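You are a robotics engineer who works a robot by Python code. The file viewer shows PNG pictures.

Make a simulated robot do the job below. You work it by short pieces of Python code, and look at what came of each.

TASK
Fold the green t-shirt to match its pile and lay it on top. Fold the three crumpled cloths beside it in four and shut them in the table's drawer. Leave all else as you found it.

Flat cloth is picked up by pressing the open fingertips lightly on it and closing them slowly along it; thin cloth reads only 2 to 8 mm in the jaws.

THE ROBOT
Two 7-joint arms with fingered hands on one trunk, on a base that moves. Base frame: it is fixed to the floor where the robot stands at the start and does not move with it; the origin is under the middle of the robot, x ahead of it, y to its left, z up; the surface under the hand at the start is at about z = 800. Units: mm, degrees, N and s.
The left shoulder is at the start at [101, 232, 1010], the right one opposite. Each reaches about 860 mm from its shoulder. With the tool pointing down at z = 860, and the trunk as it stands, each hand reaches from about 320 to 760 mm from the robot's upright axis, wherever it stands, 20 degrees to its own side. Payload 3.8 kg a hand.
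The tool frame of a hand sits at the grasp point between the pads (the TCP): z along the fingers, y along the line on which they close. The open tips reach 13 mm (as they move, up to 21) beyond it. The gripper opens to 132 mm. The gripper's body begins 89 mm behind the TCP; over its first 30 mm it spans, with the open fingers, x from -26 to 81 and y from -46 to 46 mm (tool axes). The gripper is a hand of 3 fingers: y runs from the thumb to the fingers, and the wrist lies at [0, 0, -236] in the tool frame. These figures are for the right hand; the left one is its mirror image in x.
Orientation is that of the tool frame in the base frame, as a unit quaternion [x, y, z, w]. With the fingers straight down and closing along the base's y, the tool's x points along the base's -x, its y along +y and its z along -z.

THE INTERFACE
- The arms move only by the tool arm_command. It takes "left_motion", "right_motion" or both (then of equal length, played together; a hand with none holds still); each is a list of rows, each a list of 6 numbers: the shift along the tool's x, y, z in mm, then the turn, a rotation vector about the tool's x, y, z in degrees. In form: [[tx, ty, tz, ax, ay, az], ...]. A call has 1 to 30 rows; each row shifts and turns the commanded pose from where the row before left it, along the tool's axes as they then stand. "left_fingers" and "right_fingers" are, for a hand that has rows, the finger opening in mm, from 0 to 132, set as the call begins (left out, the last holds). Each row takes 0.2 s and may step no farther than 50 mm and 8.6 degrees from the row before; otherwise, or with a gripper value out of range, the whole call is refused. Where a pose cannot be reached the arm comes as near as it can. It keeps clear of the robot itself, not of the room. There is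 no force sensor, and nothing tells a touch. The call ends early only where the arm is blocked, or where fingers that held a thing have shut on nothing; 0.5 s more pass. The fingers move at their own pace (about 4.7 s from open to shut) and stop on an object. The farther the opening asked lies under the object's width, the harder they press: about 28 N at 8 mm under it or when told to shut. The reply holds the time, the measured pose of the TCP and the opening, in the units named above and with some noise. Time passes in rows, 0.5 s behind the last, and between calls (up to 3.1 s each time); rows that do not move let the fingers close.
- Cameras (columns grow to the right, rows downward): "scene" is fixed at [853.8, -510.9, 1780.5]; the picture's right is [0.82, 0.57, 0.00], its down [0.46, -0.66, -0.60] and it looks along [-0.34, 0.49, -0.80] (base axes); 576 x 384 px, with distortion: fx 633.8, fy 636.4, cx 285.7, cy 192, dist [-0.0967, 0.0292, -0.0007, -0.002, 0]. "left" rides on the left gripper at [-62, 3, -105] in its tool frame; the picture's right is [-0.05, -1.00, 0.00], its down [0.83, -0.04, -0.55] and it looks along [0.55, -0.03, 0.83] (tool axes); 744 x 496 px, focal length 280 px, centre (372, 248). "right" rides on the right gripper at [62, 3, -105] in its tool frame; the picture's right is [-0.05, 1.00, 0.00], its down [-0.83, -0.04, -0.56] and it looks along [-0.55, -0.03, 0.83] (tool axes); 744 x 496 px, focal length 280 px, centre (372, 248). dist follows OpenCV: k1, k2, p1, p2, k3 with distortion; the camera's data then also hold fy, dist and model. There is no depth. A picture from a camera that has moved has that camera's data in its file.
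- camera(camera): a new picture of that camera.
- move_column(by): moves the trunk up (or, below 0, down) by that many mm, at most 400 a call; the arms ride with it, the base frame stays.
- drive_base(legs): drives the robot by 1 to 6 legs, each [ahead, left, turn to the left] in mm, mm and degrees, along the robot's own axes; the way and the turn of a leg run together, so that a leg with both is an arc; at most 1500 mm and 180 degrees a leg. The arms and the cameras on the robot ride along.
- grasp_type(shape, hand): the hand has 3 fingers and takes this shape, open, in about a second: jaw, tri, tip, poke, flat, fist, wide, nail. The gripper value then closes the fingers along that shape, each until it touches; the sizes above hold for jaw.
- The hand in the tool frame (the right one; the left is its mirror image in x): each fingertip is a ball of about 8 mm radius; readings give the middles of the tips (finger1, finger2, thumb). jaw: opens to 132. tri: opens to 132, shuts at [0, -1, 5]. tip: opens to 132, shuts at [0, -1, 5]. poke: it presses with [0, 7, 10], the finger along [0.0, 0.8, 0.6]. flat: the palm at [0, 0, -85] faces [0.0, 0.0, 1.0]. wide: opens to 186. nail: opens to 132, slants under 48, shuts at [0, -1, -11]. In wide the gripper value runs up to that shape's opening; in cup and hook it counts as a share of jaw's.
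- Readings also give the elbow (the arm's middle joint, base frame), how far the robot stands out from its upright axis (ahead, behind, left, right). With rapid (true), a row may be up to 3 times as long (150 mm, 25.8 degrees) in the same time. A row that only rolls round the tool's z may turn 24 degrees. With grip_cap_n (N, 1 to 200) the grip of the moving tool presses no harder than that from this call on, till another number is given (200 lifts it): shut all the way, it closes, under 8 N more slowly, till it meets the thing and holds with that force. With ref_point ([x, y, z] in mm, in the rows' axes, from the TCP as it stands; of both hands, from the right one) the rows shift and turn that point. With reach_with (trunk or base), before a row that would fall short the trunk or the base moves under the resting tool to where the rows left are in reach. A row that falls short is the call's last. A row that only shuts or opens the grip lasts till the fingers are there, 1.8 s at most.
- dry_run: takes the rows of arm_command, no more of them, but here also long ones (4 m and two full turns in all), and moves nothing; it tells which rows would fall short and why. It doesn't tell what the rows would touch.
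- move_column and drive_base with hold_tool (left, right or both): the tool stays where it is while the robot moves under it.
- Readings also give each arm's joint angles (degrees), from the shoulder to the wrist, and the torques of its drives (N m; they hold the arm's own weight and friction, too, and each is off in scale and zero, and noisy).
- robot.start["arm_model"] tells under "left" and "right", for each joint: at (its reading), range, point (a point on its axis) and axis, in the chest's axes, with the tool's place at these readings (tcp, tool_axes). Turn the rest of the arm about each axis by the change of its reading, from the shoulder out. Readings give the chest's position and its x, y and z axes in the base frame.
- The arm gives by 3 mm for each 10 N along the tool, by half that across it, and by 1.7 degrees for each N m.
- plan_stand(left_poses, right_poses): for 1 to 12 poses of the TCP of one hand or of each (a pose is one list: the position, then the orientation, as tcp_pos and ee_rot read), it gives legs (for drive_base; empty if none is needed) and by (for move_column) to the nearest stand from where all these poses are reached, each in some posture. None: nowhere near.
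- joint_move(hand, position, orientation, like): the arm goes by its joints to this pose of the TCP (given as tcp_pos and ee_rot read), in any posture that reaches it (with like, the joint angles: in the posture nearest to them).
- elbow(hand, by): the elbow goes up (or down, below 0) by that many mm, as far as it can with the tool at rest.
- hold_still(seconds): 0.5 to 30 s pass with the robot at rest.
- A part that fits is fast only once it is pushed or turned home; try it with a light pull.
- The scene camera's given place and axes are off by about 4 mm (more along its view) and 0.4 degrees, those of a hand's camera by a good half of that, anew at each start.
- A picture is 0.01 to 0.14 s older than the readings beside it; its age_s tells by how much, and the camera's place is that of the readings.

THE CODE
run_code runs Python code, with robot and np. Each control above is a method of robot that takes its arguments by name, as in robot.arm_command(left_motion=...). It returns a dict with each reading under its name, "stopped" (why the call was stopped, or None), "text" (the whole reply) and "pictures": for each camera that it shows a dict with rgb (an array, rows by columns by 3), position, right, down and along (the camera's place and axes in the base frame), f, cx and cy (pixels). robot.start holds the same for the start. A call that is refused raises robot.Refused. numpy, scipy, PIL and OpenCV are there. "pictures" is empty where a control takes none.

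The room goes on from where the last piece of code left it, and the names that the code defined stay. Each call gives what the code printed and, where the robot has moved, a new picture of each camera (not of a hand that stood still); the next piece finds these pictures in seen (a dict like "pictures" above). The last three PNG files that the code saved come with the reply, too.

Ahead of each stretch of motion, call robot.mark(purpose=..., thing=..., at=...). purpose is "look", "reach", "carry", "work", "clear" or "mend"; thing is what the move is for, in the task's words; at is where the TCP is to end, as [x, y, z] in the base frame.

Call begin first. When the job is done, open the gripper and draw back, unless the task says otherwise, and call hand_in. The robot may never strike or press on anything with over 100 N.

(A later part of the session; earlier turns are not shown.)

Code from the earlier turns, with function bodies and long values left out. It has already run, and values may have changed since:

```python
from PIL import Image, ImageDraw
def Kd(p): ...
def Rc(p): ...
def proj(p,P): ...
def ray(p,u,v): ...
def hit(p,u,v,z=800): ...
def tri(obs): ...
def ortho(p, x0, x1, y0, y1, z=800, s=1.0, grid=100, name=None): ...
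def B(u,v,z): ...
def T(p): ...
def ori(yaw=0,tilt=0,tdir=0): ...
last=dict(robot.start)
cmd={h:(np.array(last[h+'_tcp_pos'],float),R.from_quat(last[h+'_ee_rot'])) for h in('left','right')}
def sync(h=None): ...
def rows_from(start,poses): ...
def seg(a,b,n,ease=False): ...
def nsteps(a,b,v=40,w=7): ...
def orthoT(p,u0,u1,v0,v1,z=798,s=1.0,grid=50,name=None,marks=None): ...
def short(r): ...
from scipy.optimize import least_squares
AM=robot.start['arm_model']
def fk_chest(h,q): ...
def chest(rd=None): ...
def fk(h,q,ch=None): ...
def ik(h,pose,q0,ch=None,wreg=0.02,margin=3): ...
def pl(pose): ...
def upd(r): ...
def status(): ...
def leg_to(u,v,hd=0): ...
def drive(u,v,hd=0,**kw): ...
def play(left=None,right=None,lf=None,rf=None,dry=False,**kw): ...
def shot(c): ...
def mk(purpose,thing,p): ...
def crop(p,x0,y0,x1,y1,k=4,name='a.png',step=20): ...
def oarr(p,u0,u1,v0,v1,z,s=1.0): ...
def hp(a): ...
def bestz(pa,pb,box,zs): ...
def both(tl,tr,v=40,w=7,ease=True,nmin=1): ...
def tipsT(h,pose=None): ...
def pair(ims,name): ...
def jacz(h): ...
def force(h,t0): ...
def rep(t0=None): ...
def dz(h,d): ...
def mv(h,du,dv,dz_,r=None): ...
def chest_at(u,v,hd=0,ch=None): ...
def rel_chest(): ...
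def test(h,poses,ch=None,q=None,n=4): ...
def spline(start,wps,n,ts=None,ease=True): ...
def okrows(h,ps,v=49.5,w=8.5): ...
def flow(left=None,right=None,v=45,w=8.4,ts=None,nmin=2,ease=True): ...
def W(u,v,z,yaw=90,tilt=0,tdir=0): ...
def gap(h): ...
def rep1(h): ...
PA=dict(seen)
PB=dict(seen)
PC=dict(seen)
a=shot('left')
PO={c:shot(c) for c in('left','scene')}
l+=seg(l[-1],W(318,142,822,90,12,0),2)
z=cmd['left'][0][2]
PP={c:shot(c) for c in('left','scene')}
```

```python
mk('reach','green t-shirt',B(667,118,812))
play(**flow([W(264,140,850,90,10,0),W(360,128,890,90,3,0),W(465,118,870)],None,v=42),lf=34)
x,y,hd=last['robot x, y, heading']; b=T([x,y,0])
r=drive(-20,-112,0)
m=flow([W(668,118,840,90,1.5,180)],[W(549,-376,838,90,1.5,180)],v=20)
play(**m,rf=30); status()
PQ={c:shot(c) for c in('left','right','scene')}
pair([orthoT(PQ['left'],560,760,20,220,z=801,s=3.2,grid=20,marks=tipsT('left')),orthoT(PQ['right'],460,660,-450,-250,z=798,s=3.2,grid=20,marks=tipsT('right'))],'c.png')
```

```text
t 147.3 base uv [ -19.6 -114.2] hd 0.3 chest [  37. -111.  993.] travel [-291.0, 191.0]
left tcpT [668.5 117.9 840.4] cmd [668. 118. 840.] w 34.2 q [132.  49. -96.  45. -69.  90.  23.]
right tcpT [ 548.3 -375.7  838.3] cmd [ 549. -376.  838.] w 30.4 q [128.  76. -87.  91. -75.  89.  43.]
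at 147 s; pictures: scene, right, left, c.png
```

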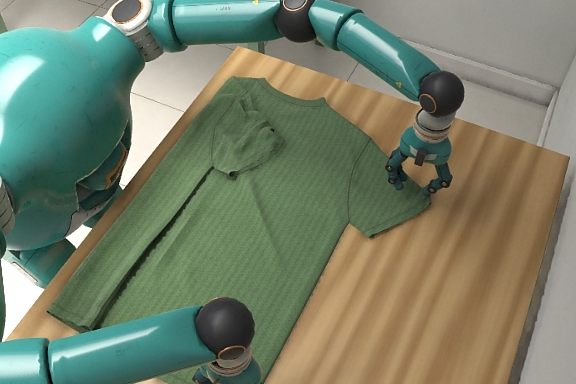

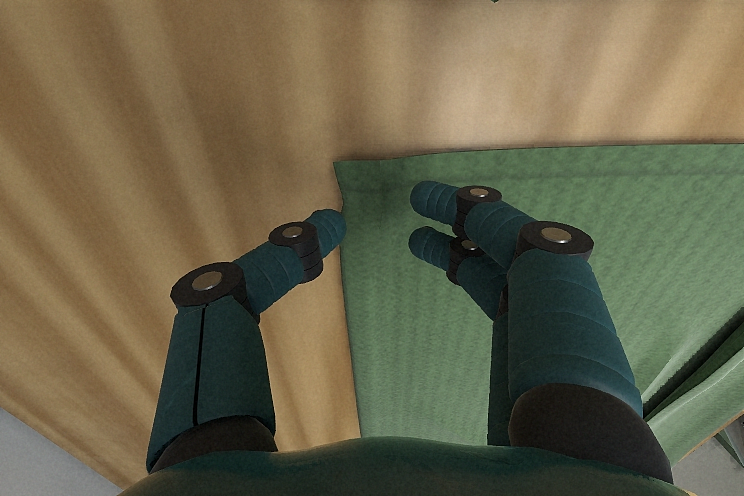

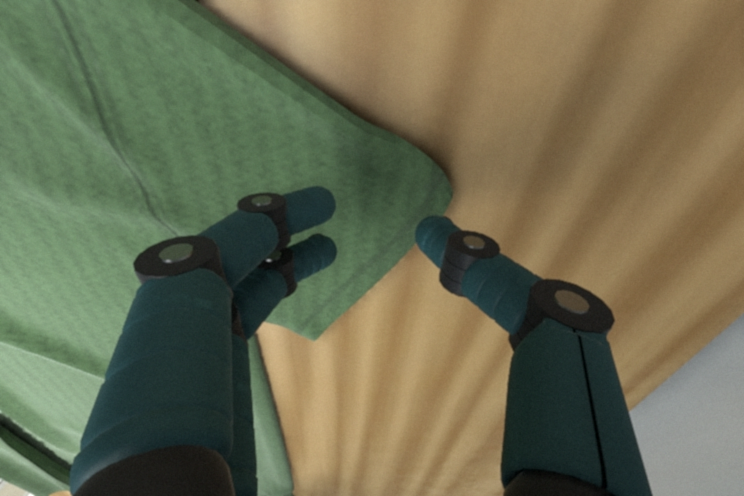

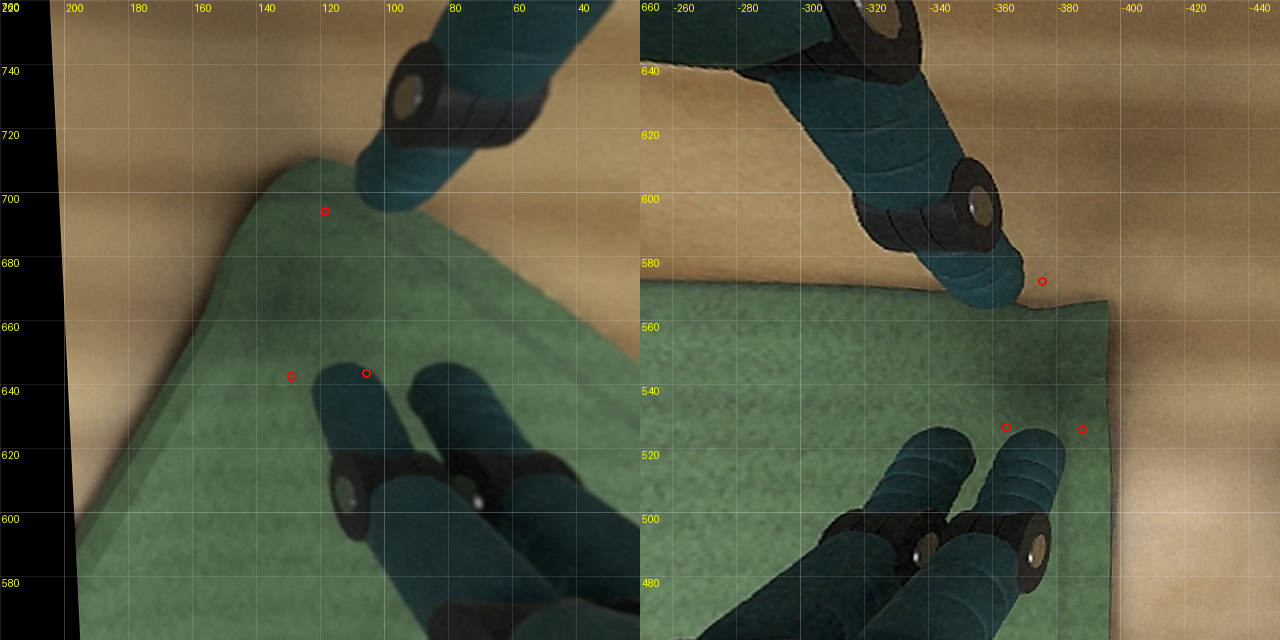

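```python
m=flow([W(671,118,818,90,1.5,180)],[W(539,-372,816,90,1.5,180)],v=12)
m['left']+=seg(m['left'][-1],W(671,118,809.3,90,1.5,180),2); m['right']+=seg(m['right'][-1],W(539,-372,808.5,90,1.5,180),2)
play(**m); rep()
mk('work','green t-shirt',B(671,118,811))
play(left=[cmd['left']]*7,right=[cmd['right']]*7,lf=0,rf=0); rep(); print(gap('left'),gap('right'),last['left_fingertips'],last['right_fingertips'])
PR={c:shot(c) for c in('left','right','scene')}
orthoT(PR['scene'],100,760,-480,380,z=803,s=1.5,name='b.png')
```

```text
left cmd z 809.3 err [ 0.6 -0.2  2.7] w 34.3 tips [5.0, 5.7, 4.6] F  [11.94, 2.32, 4.55, -1.6, -0.09, 0.13, -0.09]
right cmd z 808.5 err [-0.2  0.2  2.3] w 30.9 tips [4.9, 4.5, 3.7] F  [14.32, 4.18, 3.96, -0.72, -0.07, -0.38, 0.25]
left cmd z 809.3 err [0.4 0.1 3.2] w 0.0 tips [4.1, 5.4, 3.1] F  [11.28, 2.19, 4.32, -1.94, -0.06, 0.07, -0.17]
right cmd z 808.5 err [-0.5  0.6  2.8] w 0.0 tips [4.3, 5.4, 3.7] F  [14.36, 4.13, 3.67, -1.44, -0.26, -0.24, 0.19]
10.9 12.3 [[-12.0, 3.3, 4.1], [12.0, 3.3, 5.4], [0.2, -7.6, 3.1]] [[12.4, 6.1, 4.3], [-12.0, 8.0, 5.4], [-0.4, -5.3, 3.7]]
at 152 s; pictures: scene, right, left, b.png
```

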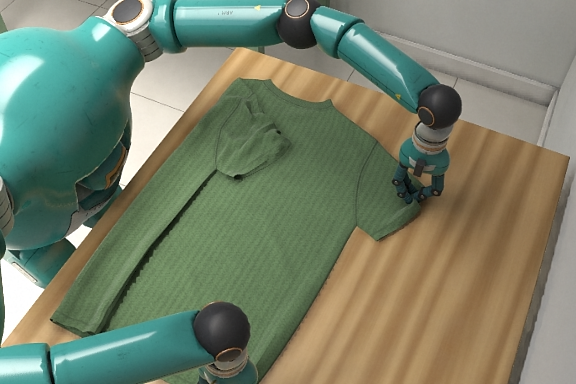

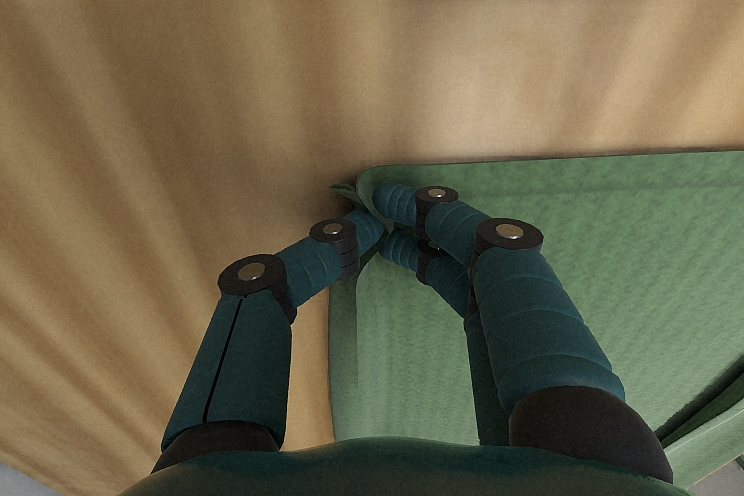

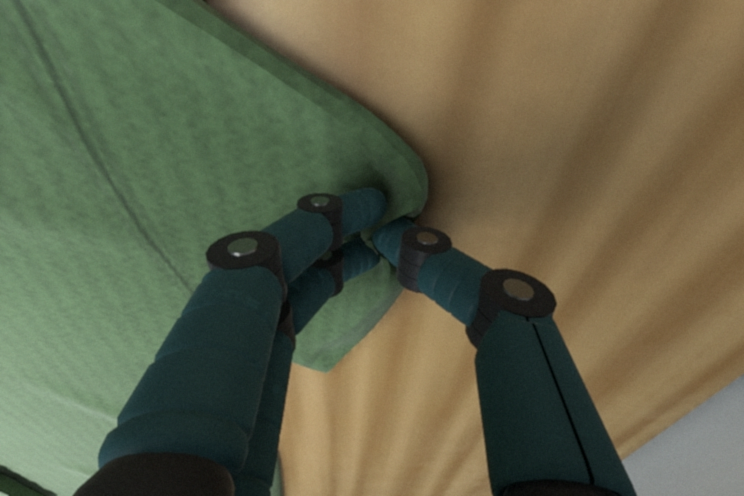

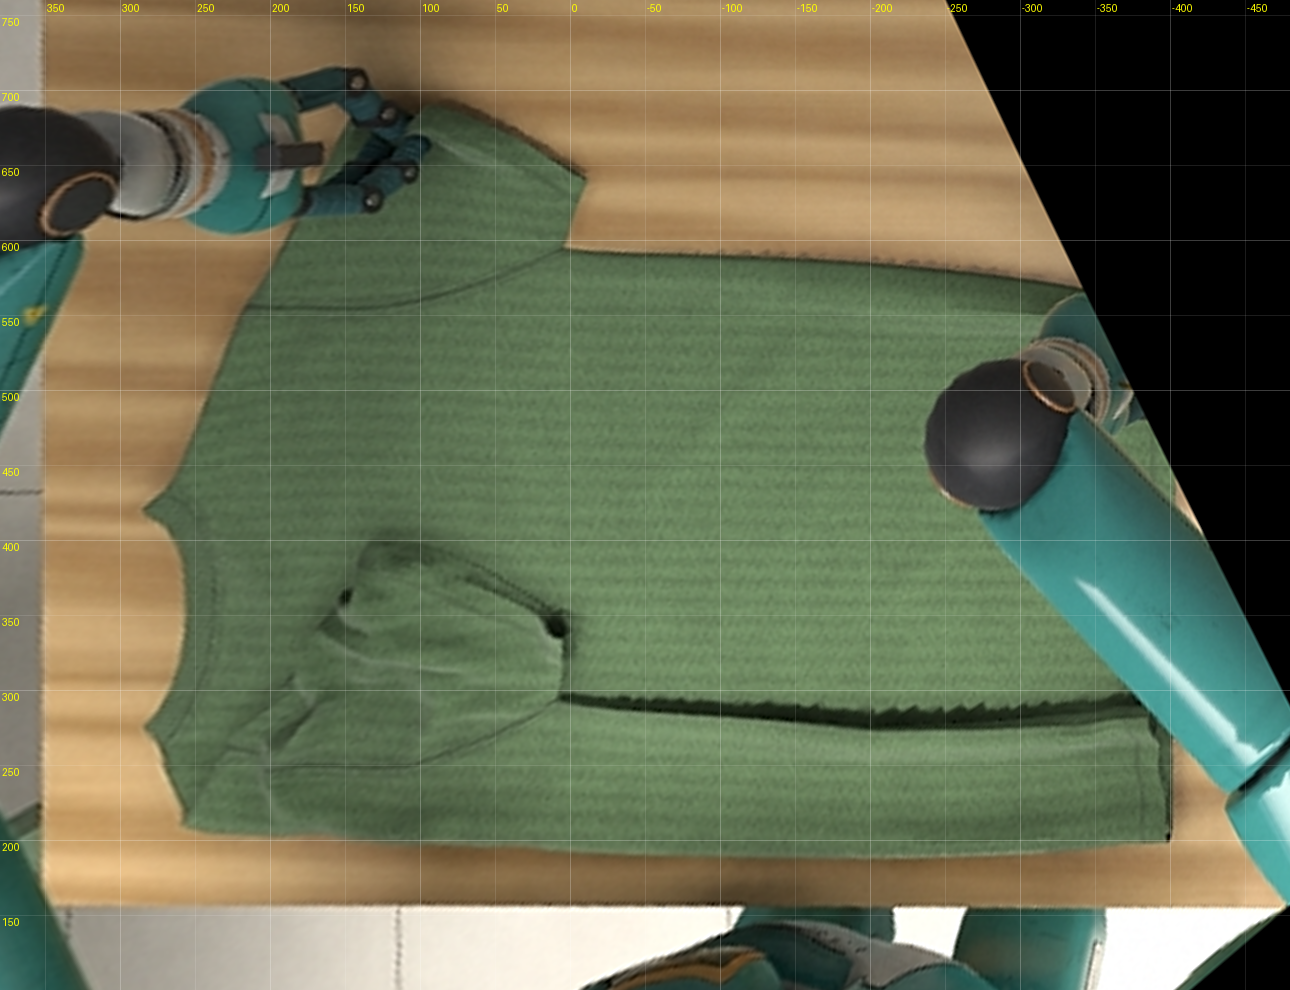

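```python
mk('work','green t-shirt',B(342,118,840))
play(**flow([W(640,118,875),W(580,118,918,90,6,0)],[W(520,-372,838),W(490,-372,851,90,10,0)],v=25))
x,y,hd=last['robot x, y, heading']; b=T([x,y,0])
r=drive(b[0]-170,b[1],hd-9.2,hold_tool='right'); status(); print(gap('left'),gap('right'))
m=flow([W(365,118,880,90,20,0),W(345,118,842,90,28,0)],[W(458,-372,846,90,28,0),W(440,-372,829,90,38,0)],v=20,w=6)
if play(**m,dry=True):
    r=play(**m); status(); print(gap('left'),gap('right'))
    PS={c:shot(c) for c in('left','right','scene')}
    orthoT(PS['scene'],100,700,-480,380,z=805,s=1.5,name='b.png')
    pair([orthoT(PS['left'],280,540,-60,240,z=805,s=2.4,grid=20),orthoT(PS['right'],340,540,-440,-240,z=803,s=3.1,grid=20)],'c.png')
```

```text
t 158.2 base uv [-185.4 -109.2] hd 0.5 chest [-130. -110.  993.] travel [-290.0, 191.0]
left tcpT [413.1 118.3 918.5] cmd [413.1 118.3 918.5] w 0.0 q [143.  70. -96.  85. -71.  88.  43.]
right tcpT [ 492.7 -371.6  850.5] cmd [ 492.7 -371.6  850.5] w 0.0 q [128.  66. -87.  71. -82.  82.  34.]
10.9 12.2
dry: every row is in reach
t 159.9 base uv [-185.6 -109.2] hd 0.5 chest [-130. -110.  993.] travel [-290.0, 191.0]
left tcpT [344.6 117.9 842.1] cmd [345. 118. 842.] w 0.0 q [ 138.   88.  -98.  129. -103.   69.   74.]
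right tcpT [ 439.1 -372.3  829. ] cmd [ 440. -372.  829.] w 0.0 q [ 122.   86.  -88.  116. -117.   62.   68.]
10.9 12.2
at 160 s; pictures: scene, right, left, b.png, c.png
```

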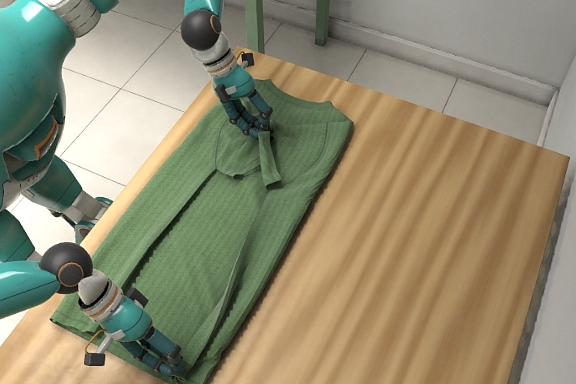

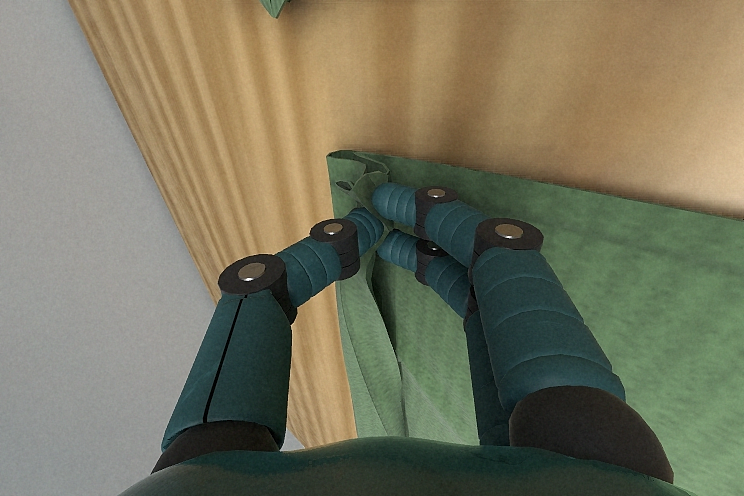

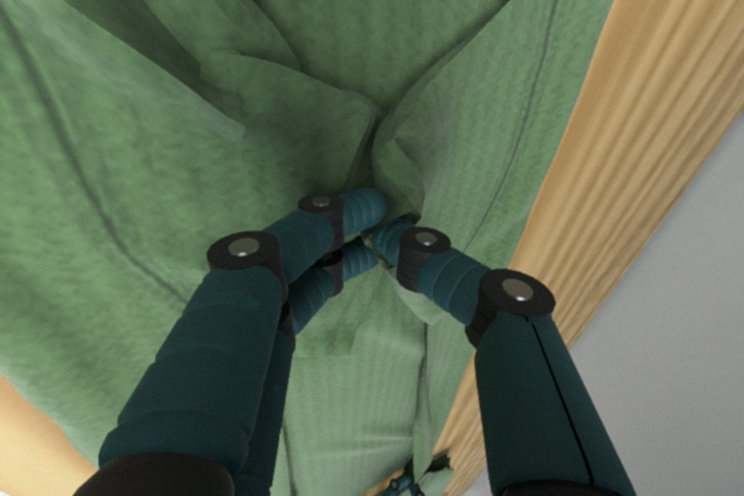

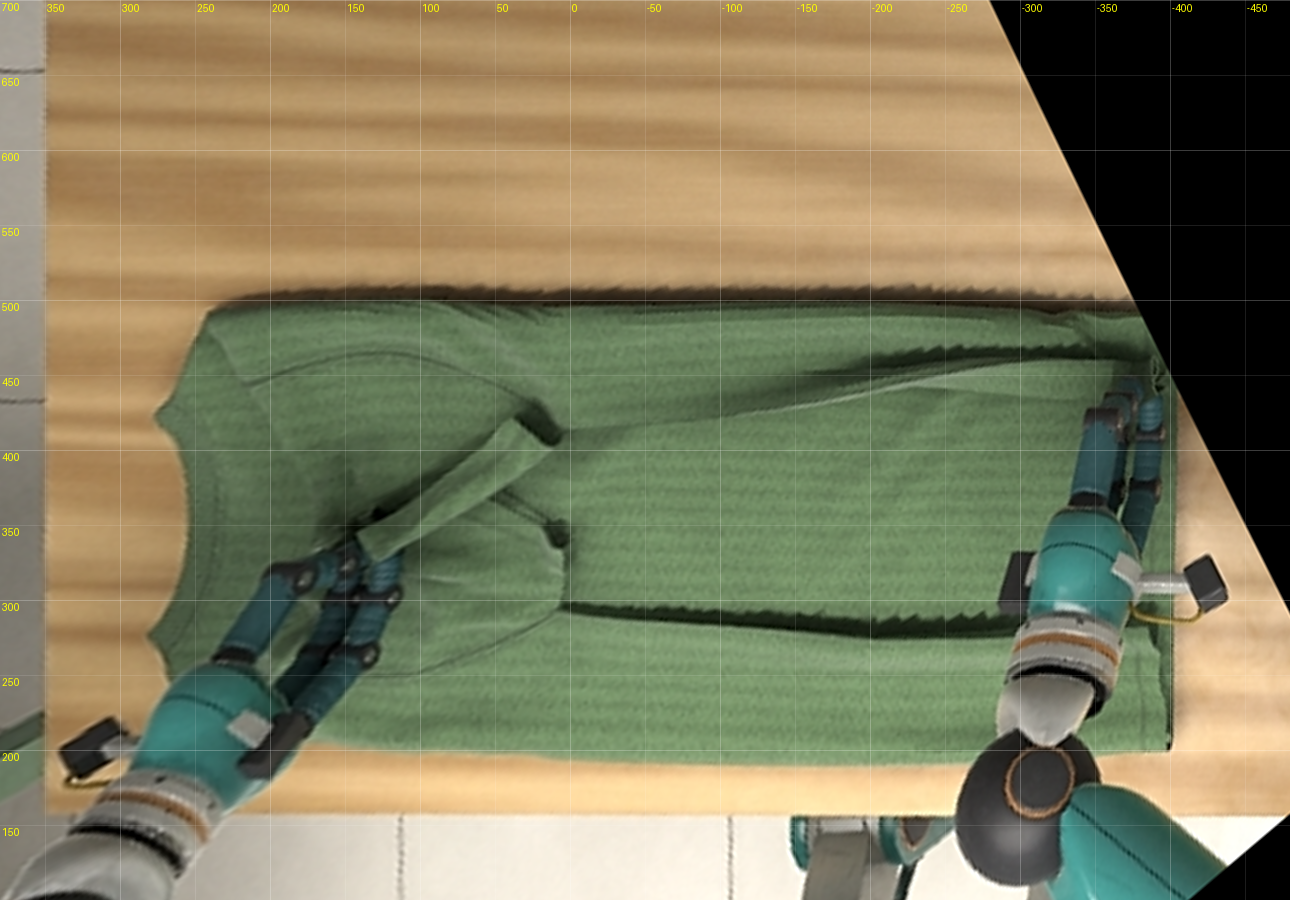

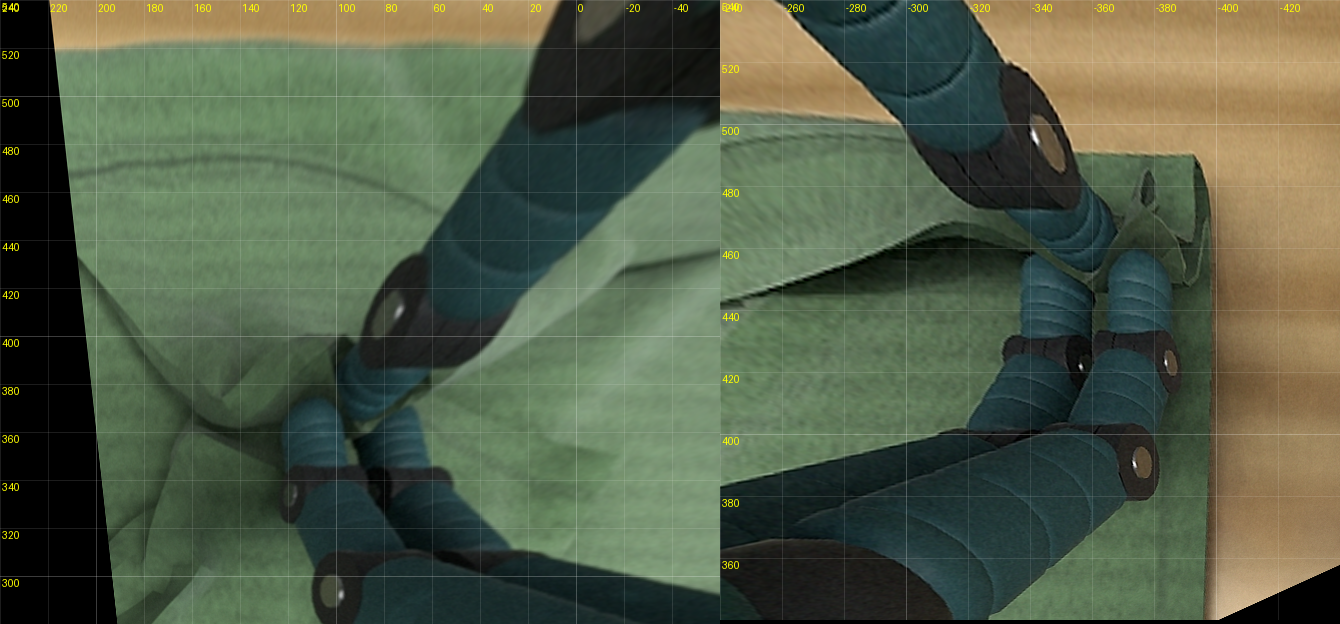

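```python
play(**flow([W(318,118,840,90,28,0)],[W(421,-372,829,90,38,0)],v=10))
PS={c:shot(c) for c in('left','right','scene')}
orthoT(PS['scene'],100,700,-480,380,z=805,s=1.5,name='b.png')
pair([orthoT(PS['left'],280,540,-60,240,z=808,s=2.4,grid=20),orthoT(PS['right'],340,540,-440,-240,z=803,s=3.1,grid=20)],'c.png')
```

```text
at 164 s; pictures: scene, right, left, b.png, c.png
```

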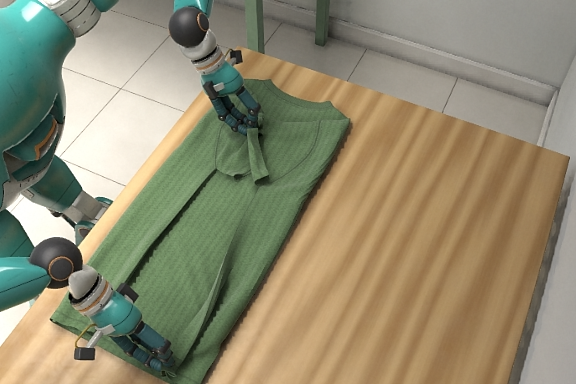

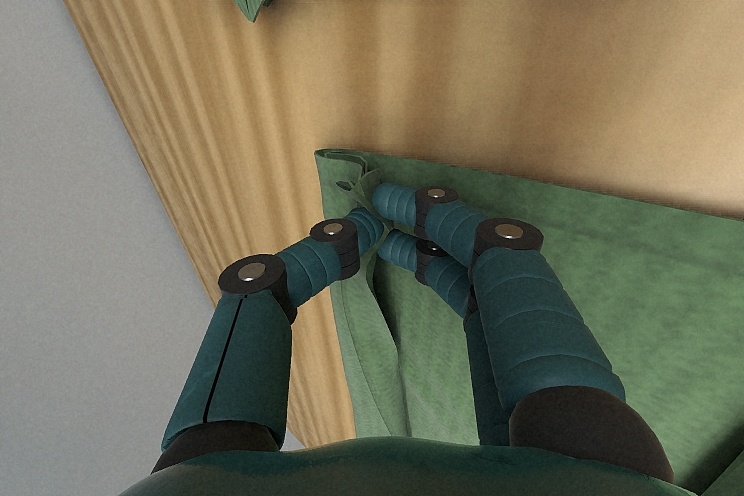

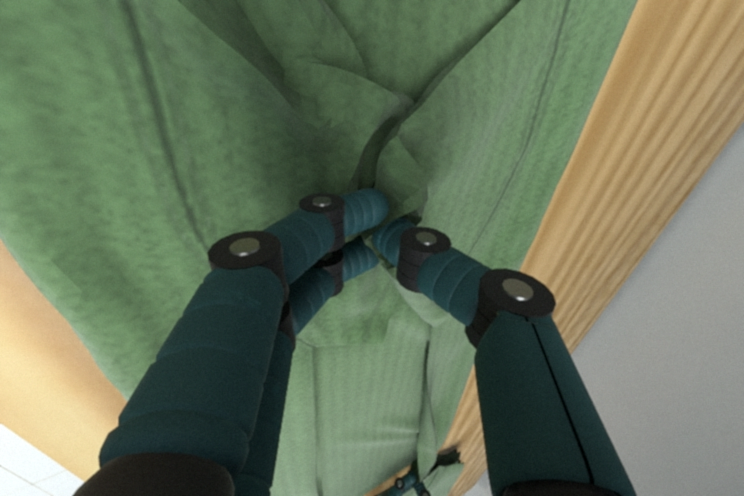

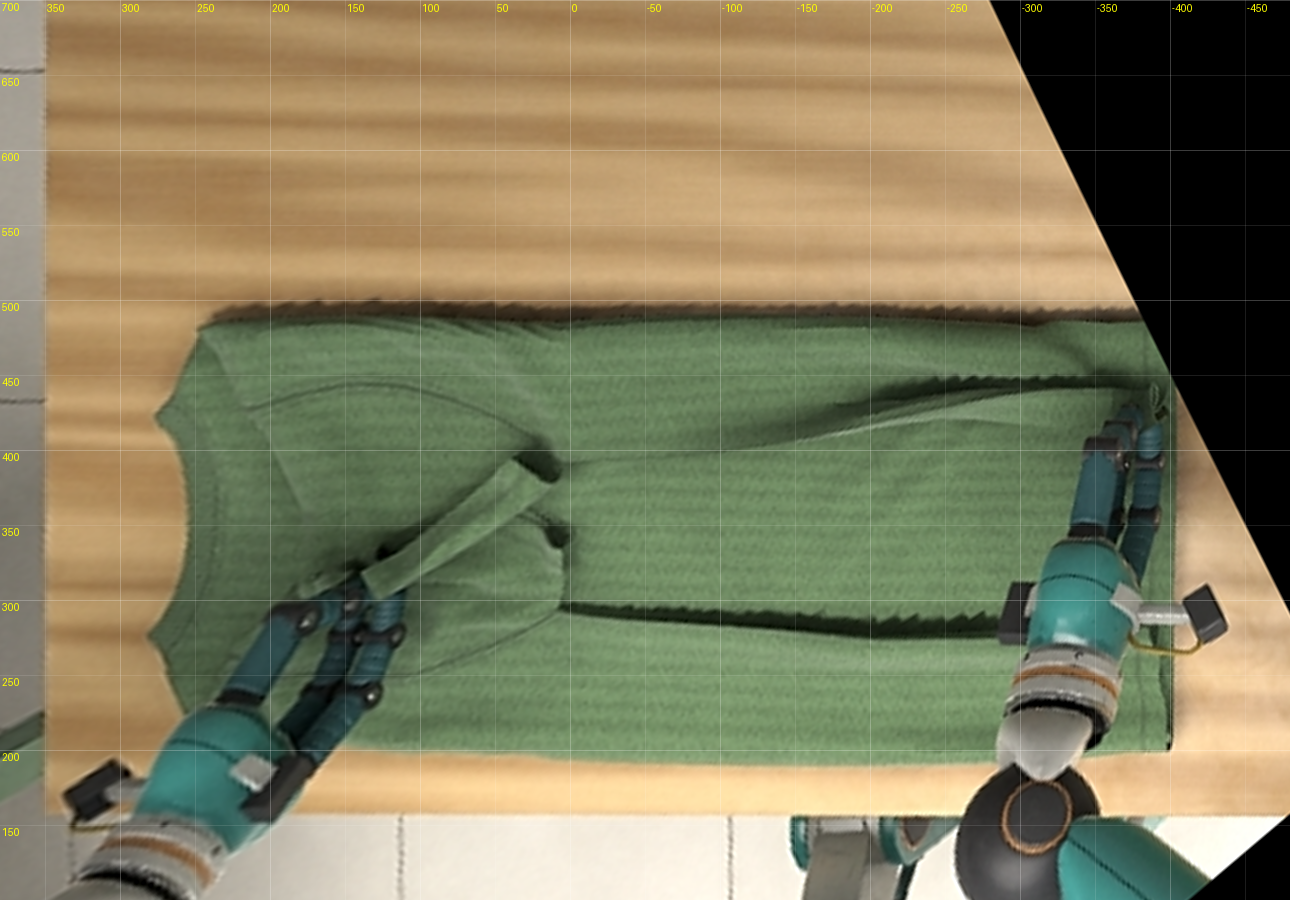

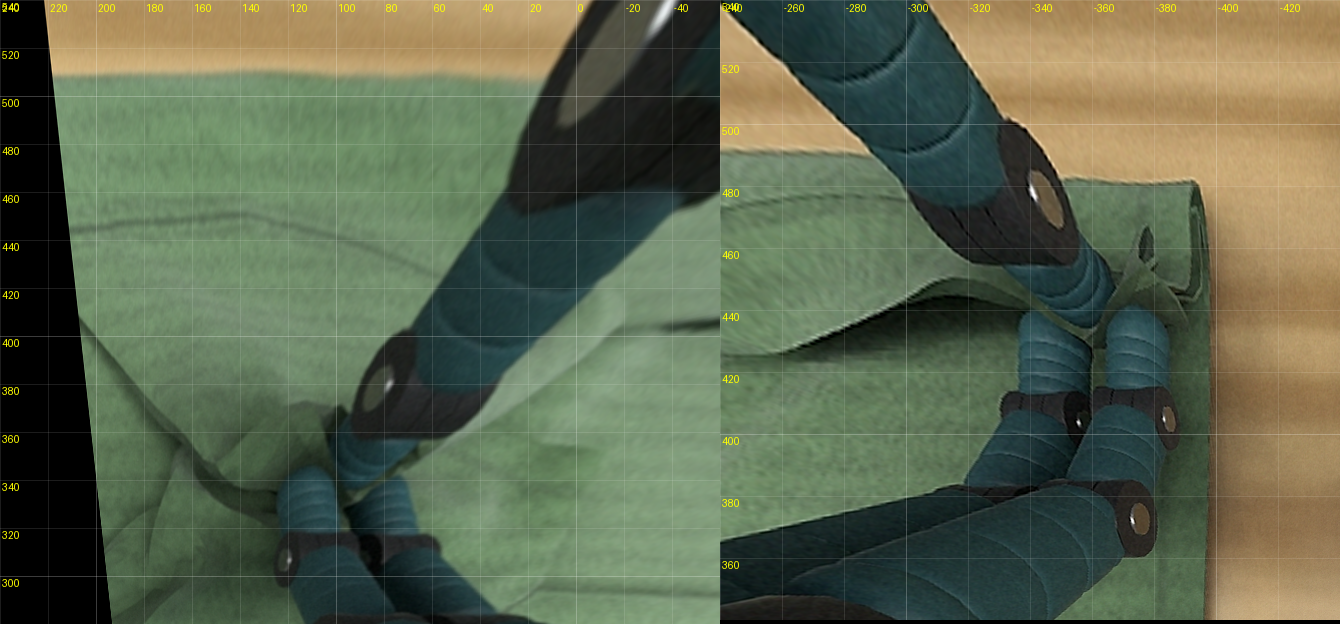

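```python
mk('clear','green t-shirt',B(250,130,890))
l=seg(cmd['left'],W(292,118,842,90,10,180),7); r_=seg(cmd['right'],W(394,-372,830,90,10,180),7)
l+=seg(l[-1],W(260,118,844,90,10,180),4); r_+=seg(r_[-1],W(364,-372,832,90,10,180),4)
l+=seg(l[-1],W(245,135,900,90,0,180),3); r_+=seg(r_[-1],W(345,-365,895,90,0,180),3)
if play(left=l,right=r_,dry=True):
    play(left=l,right=r_,lf=36,rf=36)
    PT={c:shot(c) for c in('left','right','scene')}
    orthoT(PT['scene'],100,700,-480,380,z=805,s=1.5,name='b.png')
```

```text
dry: every row is in reach
at 168 s; pictures: scene, right, left, b.png
```

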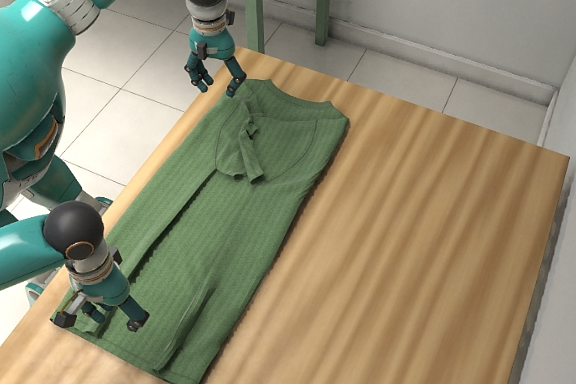

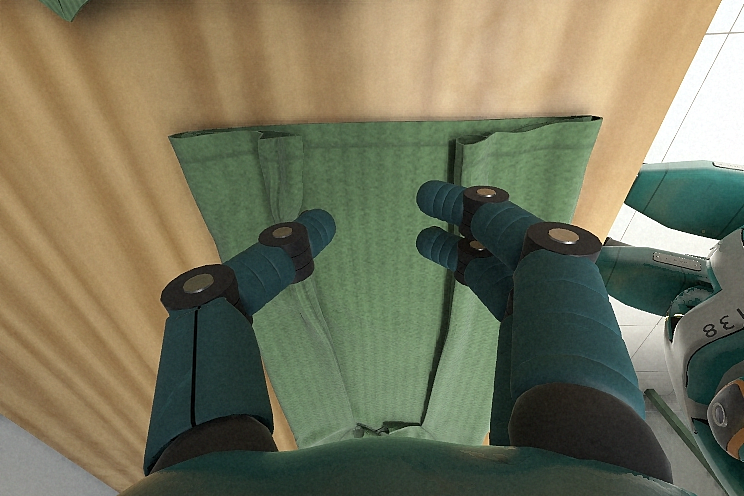

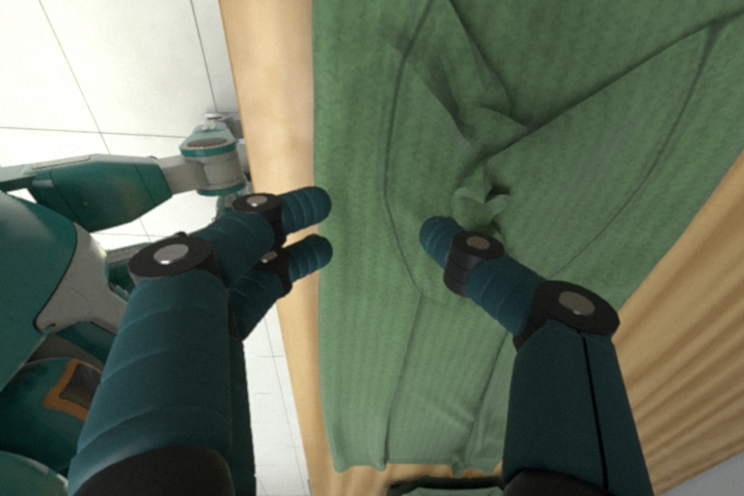

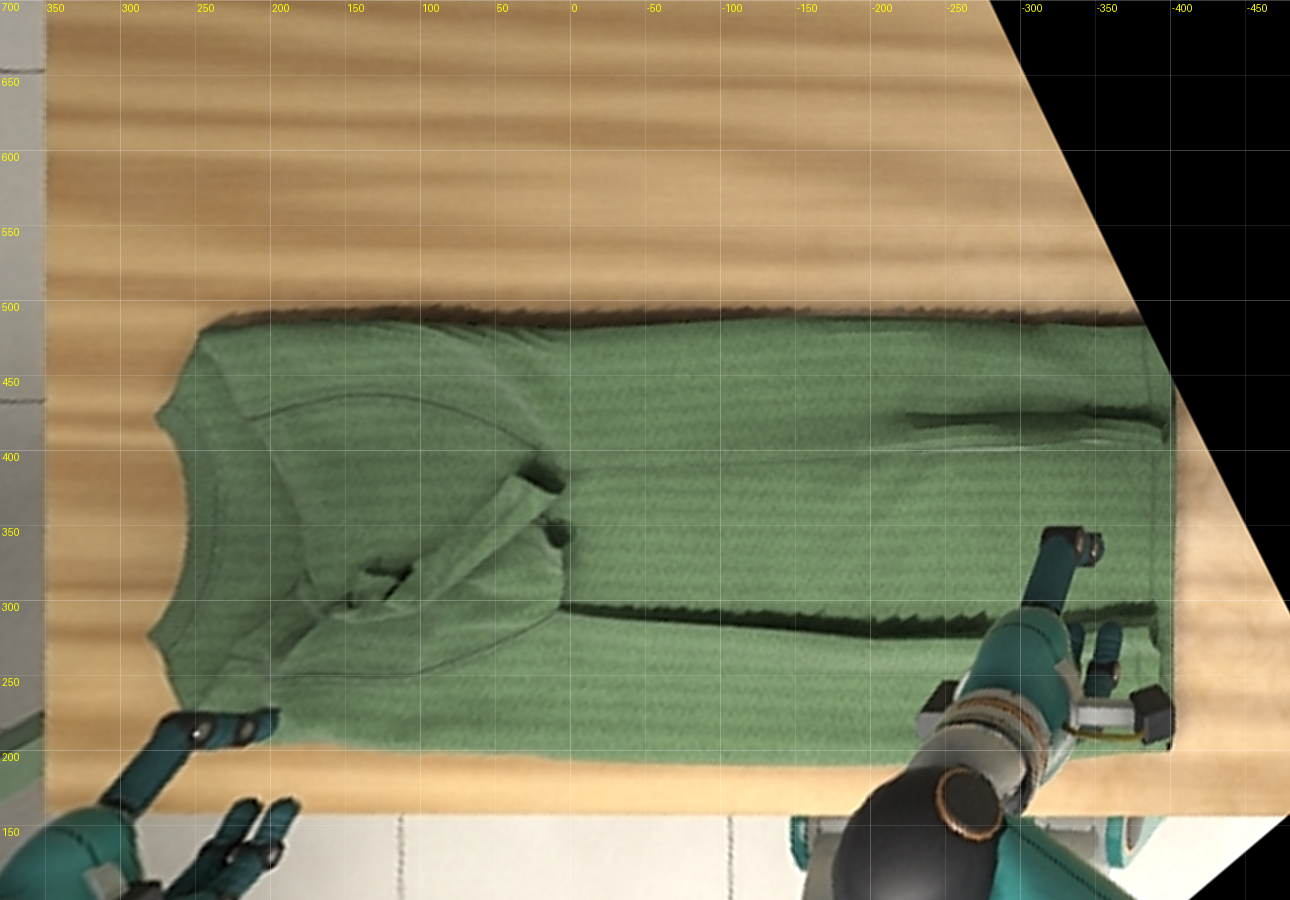

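```python
ims=[]
for nm,p in(('A',PA['left']),('B',PB['left']),('C',PC['left'])):
    print(nm,np.round(T(p['position'])))
    ims.append(orthoT(p,200,950,-1400,-400,z=822,s=0.62,grid=100))
pair(ims,'a.png')
ims=[]
for nm,p in(('A',PA['right']),('B',PB['right']),('C',PC['right'])):
    ims.append(orthoT(p,250,650,-650,-400,z=815,s=2,grid=50))
pair(ims,'b.png')
pair([crop(PA['left'],310,310,430,480,5,None),crop(PC['left'],330,300,460,470,5,None)],'c.png')
```

```text
A [  80.  202. 1201.]
B [ -22.  200. 1314.]
C [ -18.  201. 1150.]
at 168 s; pictures: a.png, b.png, c.png
```

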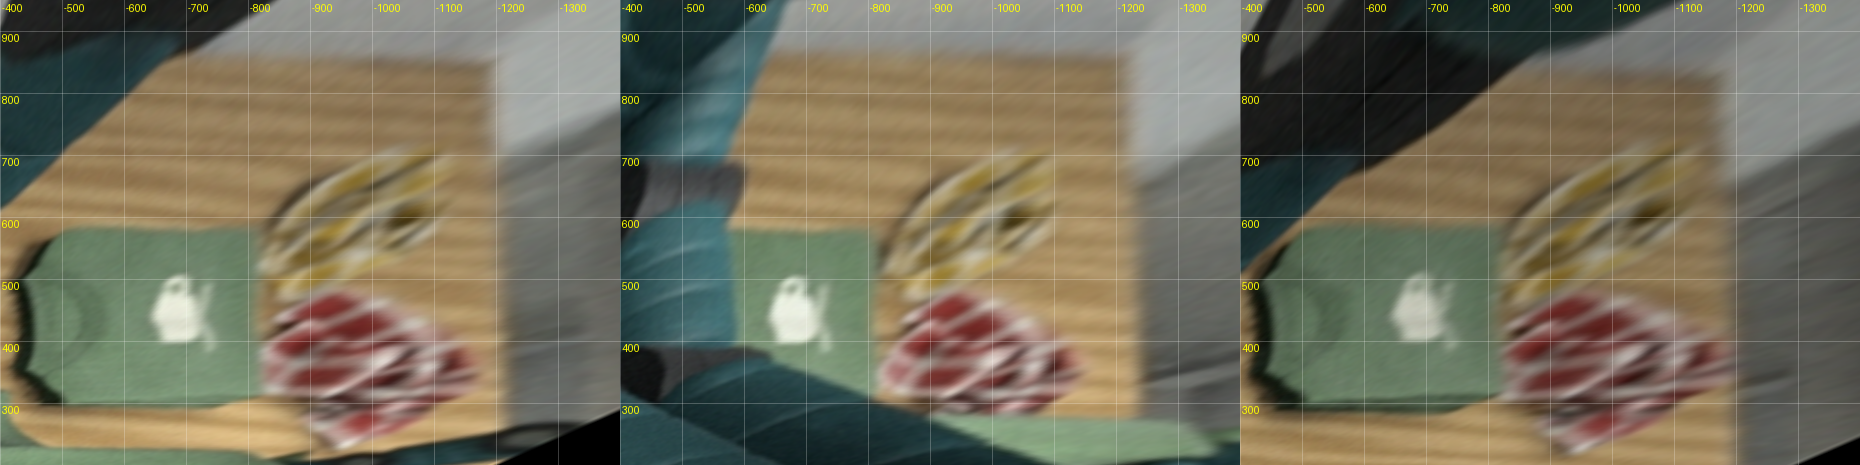

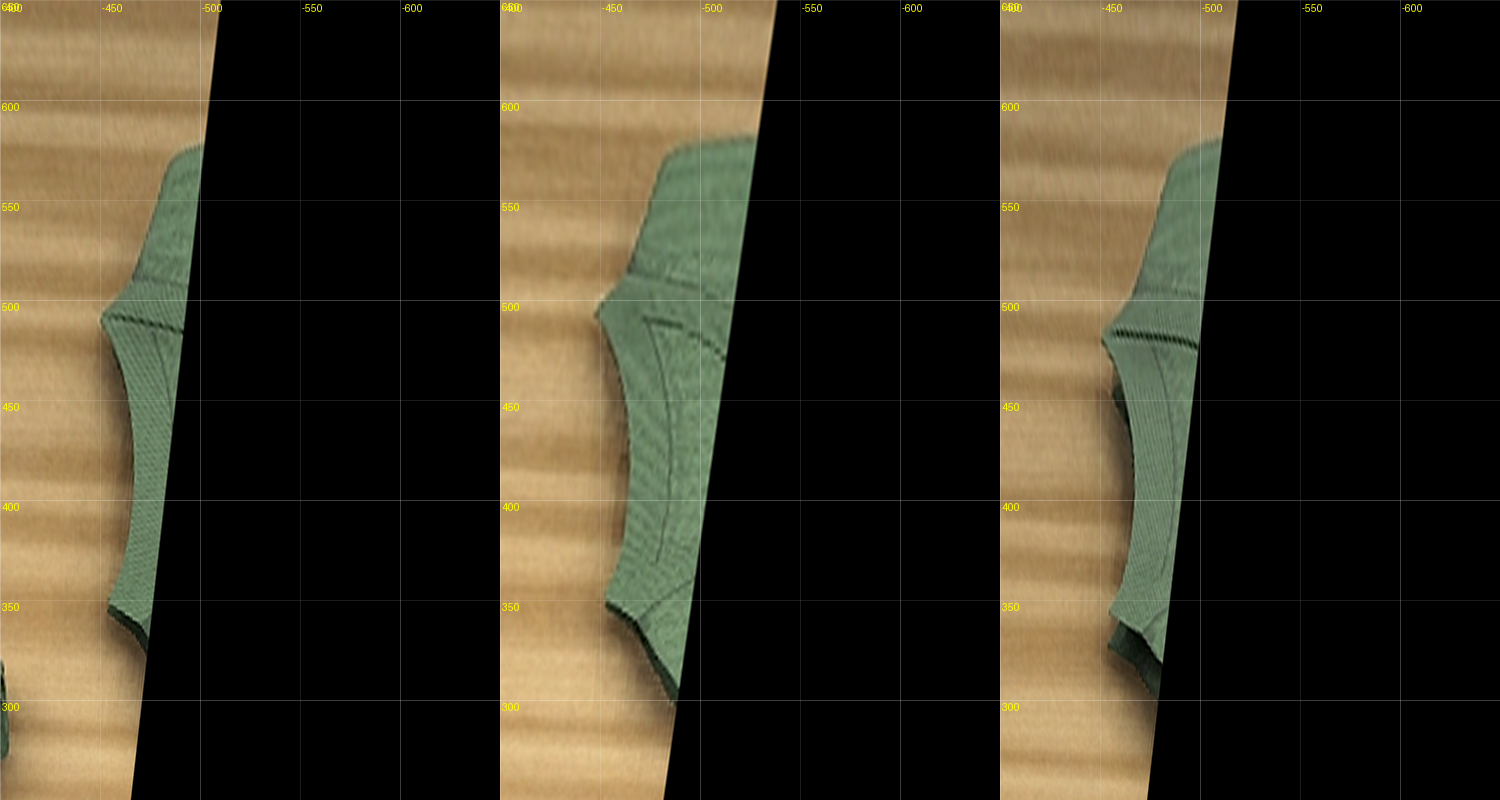

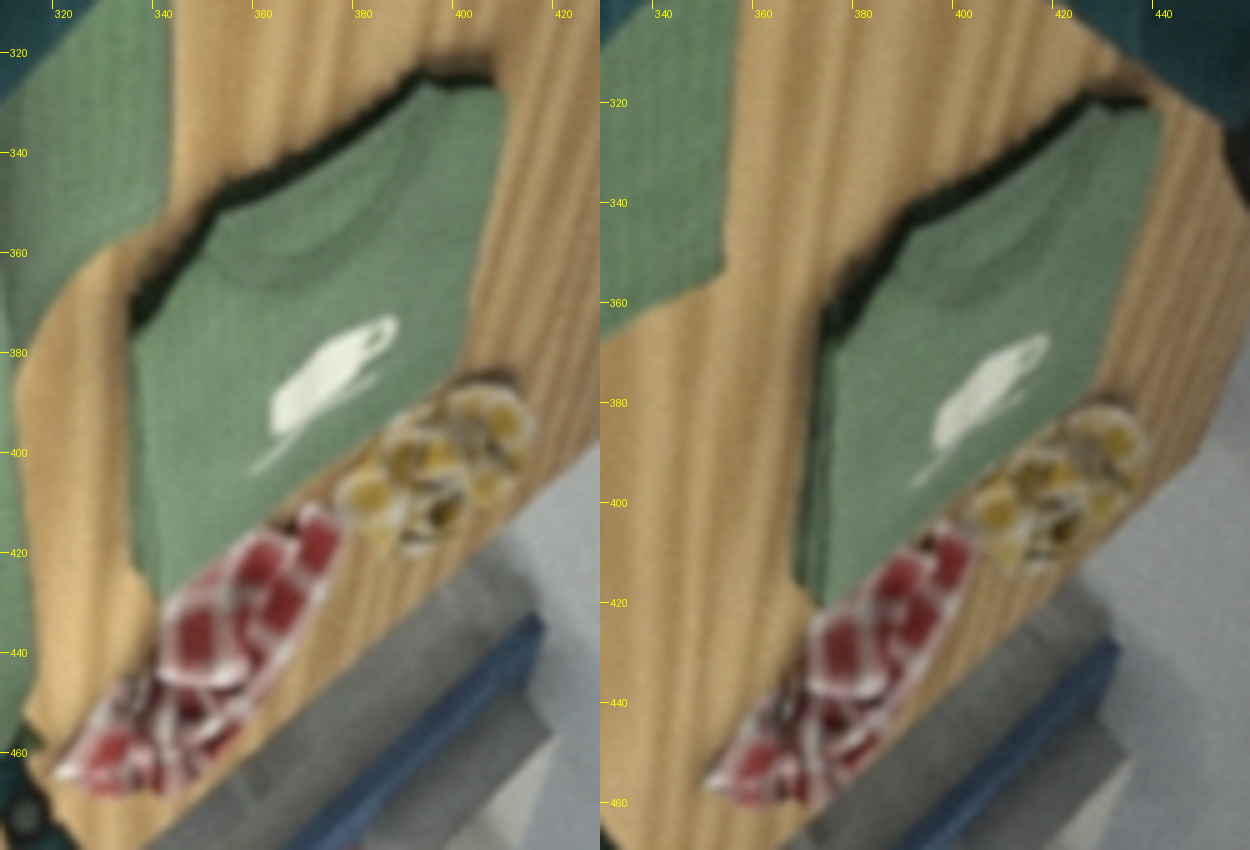

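```python
CHrel=rel_chest()
print('== left near / right far, yaw180')
q=test('left',[W(235,-385,812,180),W(235,-255,1000,180)],chest_at(-170,-370))
test('left',[W(235,100,980,180,10,-90),W(235,210,835,180,25,-90)],chest_at(-150,150),q)
q=test('right',[W(447,-385,812,180),W(447,-255,1000,180)],chest_at(-170,-370))
test('right',[W(447,100,980,180,10,-90),W(447,210,835,180,25,-90)],chest_at(-150,150),q)
print('== left far / right near, yaw 0')
q=test('left',[W(447,-385,812,0),W(447,-255,1000,0)],chest_at(-170,-420))
test('left',[W(447,100,980,0,10,-90),W(447,210,835,0,25,-90)],chest_at(-170,150),q)
q=test('right',[W(235,-385,812,0),W(235,-255,1000,0)],chest_at(-170,-420))
test('right',[W(235,100,980,0,10,-90),W(235,210,835,0,25,-90)],chest_at(-170,150),q)
print('== carry')
q=test('left',[W(232,-55,812,180),W(232,-55,1000,180),W(300,-55,1190,180,45,0)],chest_at(-170,-120))
q=test('right',[W(450,-55,812,180),W(450,-55,1000,180),W(520,-55,1190,180,45,0)],chest_at(-170,-120))
```

```text
== left near / right far, yaw180
  left [ 235. -385.  812.] q [ 167.   36. -124.  112.  -49.   50.  169.] err 1.2 elbow [ 171. -154. 1227.]
  left [ 235. -255. 1000.] q [167.  69. -99. 112. -49.  91. 162.] err 0.0 elbow [ 124.   22. 1213.]
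  left [235. 100. 980.] q [167.  49. -99. 104. -44.  72. 169.] err 6.6 elbow [ 177.  433. 1236.]
  left [235. 210. 835.] q [ 155.   76. -115.  134.  -67.   42.  166.] err 0.0 elbow [ 159.  578. 1158.]
  right [ 447. -385.  812.] q [129.  35. -83.  62. -80.  89. -35.] err 0.0 elbow [ 252. -612. 1046.]
  right [ 447. -255. 1000.] q [151.   6. -80.  11. -76. 103. -50.] err 25.1 elbow [ 180. -434. 1123.]
  right [447. 100. 980.] q [146.  34. -83.  52. -76. 111. -40.] err 0.0 elbow [ 246.  -67. 1136.]
  right [447. 210. 835.] q [137.  -4. -94.  11. -86. 107. -50.] err 7.3 elbow [ 204.  117. 1028.]
== left far / right near, yaw 0
  left [ 447. -385.  812.] q [132.  39. -90.  66. -75.  86. -36.] err 0.0 elbow [ 250. -160. 1063.]
  left [ 447. -255. 1000.] q [145.  54. -86.  60. -70. 106. -51.] err 0.0 elbow [ 210.  -97. 1145.]
  left [447. 100. 980.] q [145.  27. -82.  39. -66.  98. -43.] err 0.0 elbow [ 228.  325. 1127.]
  left [447. 210. 835.] q [122.  57. -79.  78. -65.  72. -44.] err 0.0 elbow [ 227.  513. 1041.]
  right [ 235. -385.  812.] q [ 167.   32. -122.  109.  -47.   50.  169.] err 0.1 elbow [ 168. -617. 1224.]
  right [ 235. -255. 1000.] q [167.  19. -96.  67. -43.  89. 167.] err 0.0 elbow [ 150. -541. 1218.]
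  right [235. 100. 980.] q [ 167.   50. -100.  103.  -49.   92.  168.] err 0.0 elbow [ 153. -146. 1234.]
  right [235. 210. 835.] q [ 165.   12. -117.   84.  -43.   82.  169.] err 0.0 elbow [ 158.   57. 1189.]
== carry
  left [232. -55. 812.] q [ 167.   50. -127.  123.  -58.   51.  169.] err 0.7 elbow [ 163.  177. 1225.]
  left [ 232.  -55. 1000.] q [167.  61. -98. 108. -48.  88. 166.] err 0.0 elbow [ 140.  229. 1226.]
  left [ 300.  -55. 1190.] q [167.  59. -70. 103. -85. 106. 169.] err 0.0 elbow [ 133.  219. 1238.]
  right [450. -55. 812.] q [132.  18. -83.  42. -80.  91. -39.] err 0.0 elbow [ 242. -270. 1039.]
  right [ 450.  -55. 1000.] q [149.   9. -78.  11. -79. 107. -54.] err 11.7 elbow [ 191. -203. 1125.]
  right [ 520.  -55. 1190.] q [164.  10. -86.  11. -92.  85. -56.] err 0.7 elbow [ 148. -199. 1191.]
at 168 s; pictures: none, as the robot has not moved
```

```python
def ik(h,pose,q0,ch=None,wreg=0.02,margin=3):
    rg=np.array(AM[h]['range']); lo=rg[:,0]+margin; hi=rg[:,1]-margin
    q0=np.clip(q0,lo+.01,hi-.01)
    def f(q):
        p,r,_=fk(h,q,ch)
        return np.r_[p-pose[0],np.degrees((r*pose[1].inv()).as_rotvec())*3,wreg*(q-q0)]
    s=least_squares(f,q0,bounds=(lo,hi),max_nfev=40)
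    return s.x,np.linalg.norm(s.fun[:6])
def plan(steps,ql=None,qr=None,n=4):
    q={'left':np.array(last['left_joint angles'] if ql is None else ql,float),'right':np.array(last['right_joint angles'] if qr is None else qr,float)}
    for base,L,Rr in steps:
        ch=chest_at(*base); out=f'{base} '
        for h,P in(('left',L),('right',Rr)):
            if P is None: continue
            a=fk(h,q[h],ch)[:2]; em=0
            for ps in seg(a,P,n): q[h],e=ik(h,ps,q[h],ch); em=max(em,e)
            out+=f'| {h[0]} {np.round(T(P[0])).astype(int)} q{np.round(q[h]).astype(int)} e{e:.0f}/{em:.0f} '
        print(out)
    return q
for hd,u,v0,v1 in [(30,-90,-500,-90),(40,-70,-540,-130)]:
    print('heading',hd)
    b0=(u,v0,hd);b1=(u,v1,hd);d=v1-v0
    q=plan([(b0,W(235,-385,870,150),W(447,-385,870,150)),(b0,W(235,-385,812,180),W(447,-385,812,180)),(b0,W(235,-300,975,180),W(447,-300,975,180)),
      (b1,W(235,-300+d,975,180),W(447,-300+d,975,180)),(b1,W(235,210,838,180,28,-90),W(447,210,838,180,28,-90))])
```

```text
heading 30
(-90, -500, 30) | l [ 235 -385  870] q[156  37 -93 114 -60  71 132] e0/0 | r [ 447 -385  870] q[132  69 -83 101 -73  91  31] e0/0 
(-90, -500, 30) | l [ 235 -385  812] q[ 156   33 -102  116  -64   61  163] e0/0 | r [ 447 -385  812] q[125  68 -83 104 -79  86   3] e0/0 
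(-90, -500, 30) | l [ 235 -300  975] q[164  53 -94 109 -49  84 144] e0/0 | r [ 447 -300  975] q[142  52 -79  76 -70 104  -3] e0/0 
(-90, -90, 30) | l [235 110 975] q[164  53 -94 109 -49  84 144] e0/0 | r [447 110 975] q[142  52 -79  76 -70 104  -3] e0/0 
(-90, -90, 30) | l [235 210 838] q[136  77 -98 114 -49  64 114] e0/0 | r [447 210 838] q[135   4 -99  11 -78 112 -29] e20/20 
heading 40
(-70, -540, 40) | l [ 235 -385  870] q[155  35 -92 112 -60  72 123] e0/0 | r [ 447 -385  870] q[132  78 -83 109 -73  91  39] e0/0 
(-70, -540, 40) | l [ 235 -385  812] q[ 156   31 -101  114  -64   62  154] e0/0 | r [ 447 -385  812] q[125  78 -84 112 -78  85  11] e0/0 
(-70, -540, 40) | l [ 235 -300  975] q[163  49 -93 105 -50  84 135] e0/0 | r [ 447 -300  975] q[141  61 -79  84 -69 103   6] e0/0 
(-70, -130, 40) | l [235 110 975] q[163  49 -93 105 -50  84 135] e0/0 | r [447 110 975] q[141  61 -79  84 -69 103   6] e0/0 
(-70, -130, 40) | l [235 210 838] q[134  67 -95 104 -47  70 106] e0/0 | r [447 210 838] q[ 136    9 -137   12  -39  112  -27] e9/9
at 168 s; pictures: none, as the robot has not moved
```

```python
mk('reach','green t-shirt',B(235,-378,812))
r=drive(-90,-500,30); status()
m=flow([W(205,-250,890,150),W(232,-377,850,180,1.5,-90)],[W(470,-420,880,150),W(449,-377,850,180,1.5,-90)],v=45)
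if play(**m,dry=True):
    play(**m,lf=30,rf=30); status()
    PU={c:shot(c) for c in('left','right','scene')}
    pair([orthoT(PU['left'],150,350,-480,-280,z=803,s=3.2,grid=20,marks=tipsT('left')),orthoT(PU['right'],340,540,-480,-280,z=801,s=3.2,grid=20,marks=tipsT('right'))],'c.png')
```

```text
t 171.8 base uv [ -90.3 -510.2] hd 30.1 chest [ -41. -481.  993.] travel [-291.0, 191.0]
left tcpT [162.8 -81.6 899.8] cmd [162.8 -81.6 899.8] w 38.2 q [146.  90. -94. 122. -66.  90.  60.]
right tcpT [ 497.7 -466.5  895.4] cmd [ 497.7 -466.5  895.4] w 37.6 q [134.  80. -84. 100. -72.  94.  49.]
dry: every row is in reach
t 174.3 base uv [ -90.4 -510.3] hd 30.1 chest [ -41. -481.  994.] travel [-291.0, 191.0]
left tcpT [ 232.  -377.6  849.4] cmd [ 232. -377.  850.] w 29.8 q [152.  40. -94. 117. -64.  69. 162.]
right tcpT [ 448.6 -376.9  849.7] cmd [ 449. -377.  850.] w 30.4 q [128.  65. -80.  99. -76.  92.   2.]
at 174 s; pictures: scene, right, left, c.png
```

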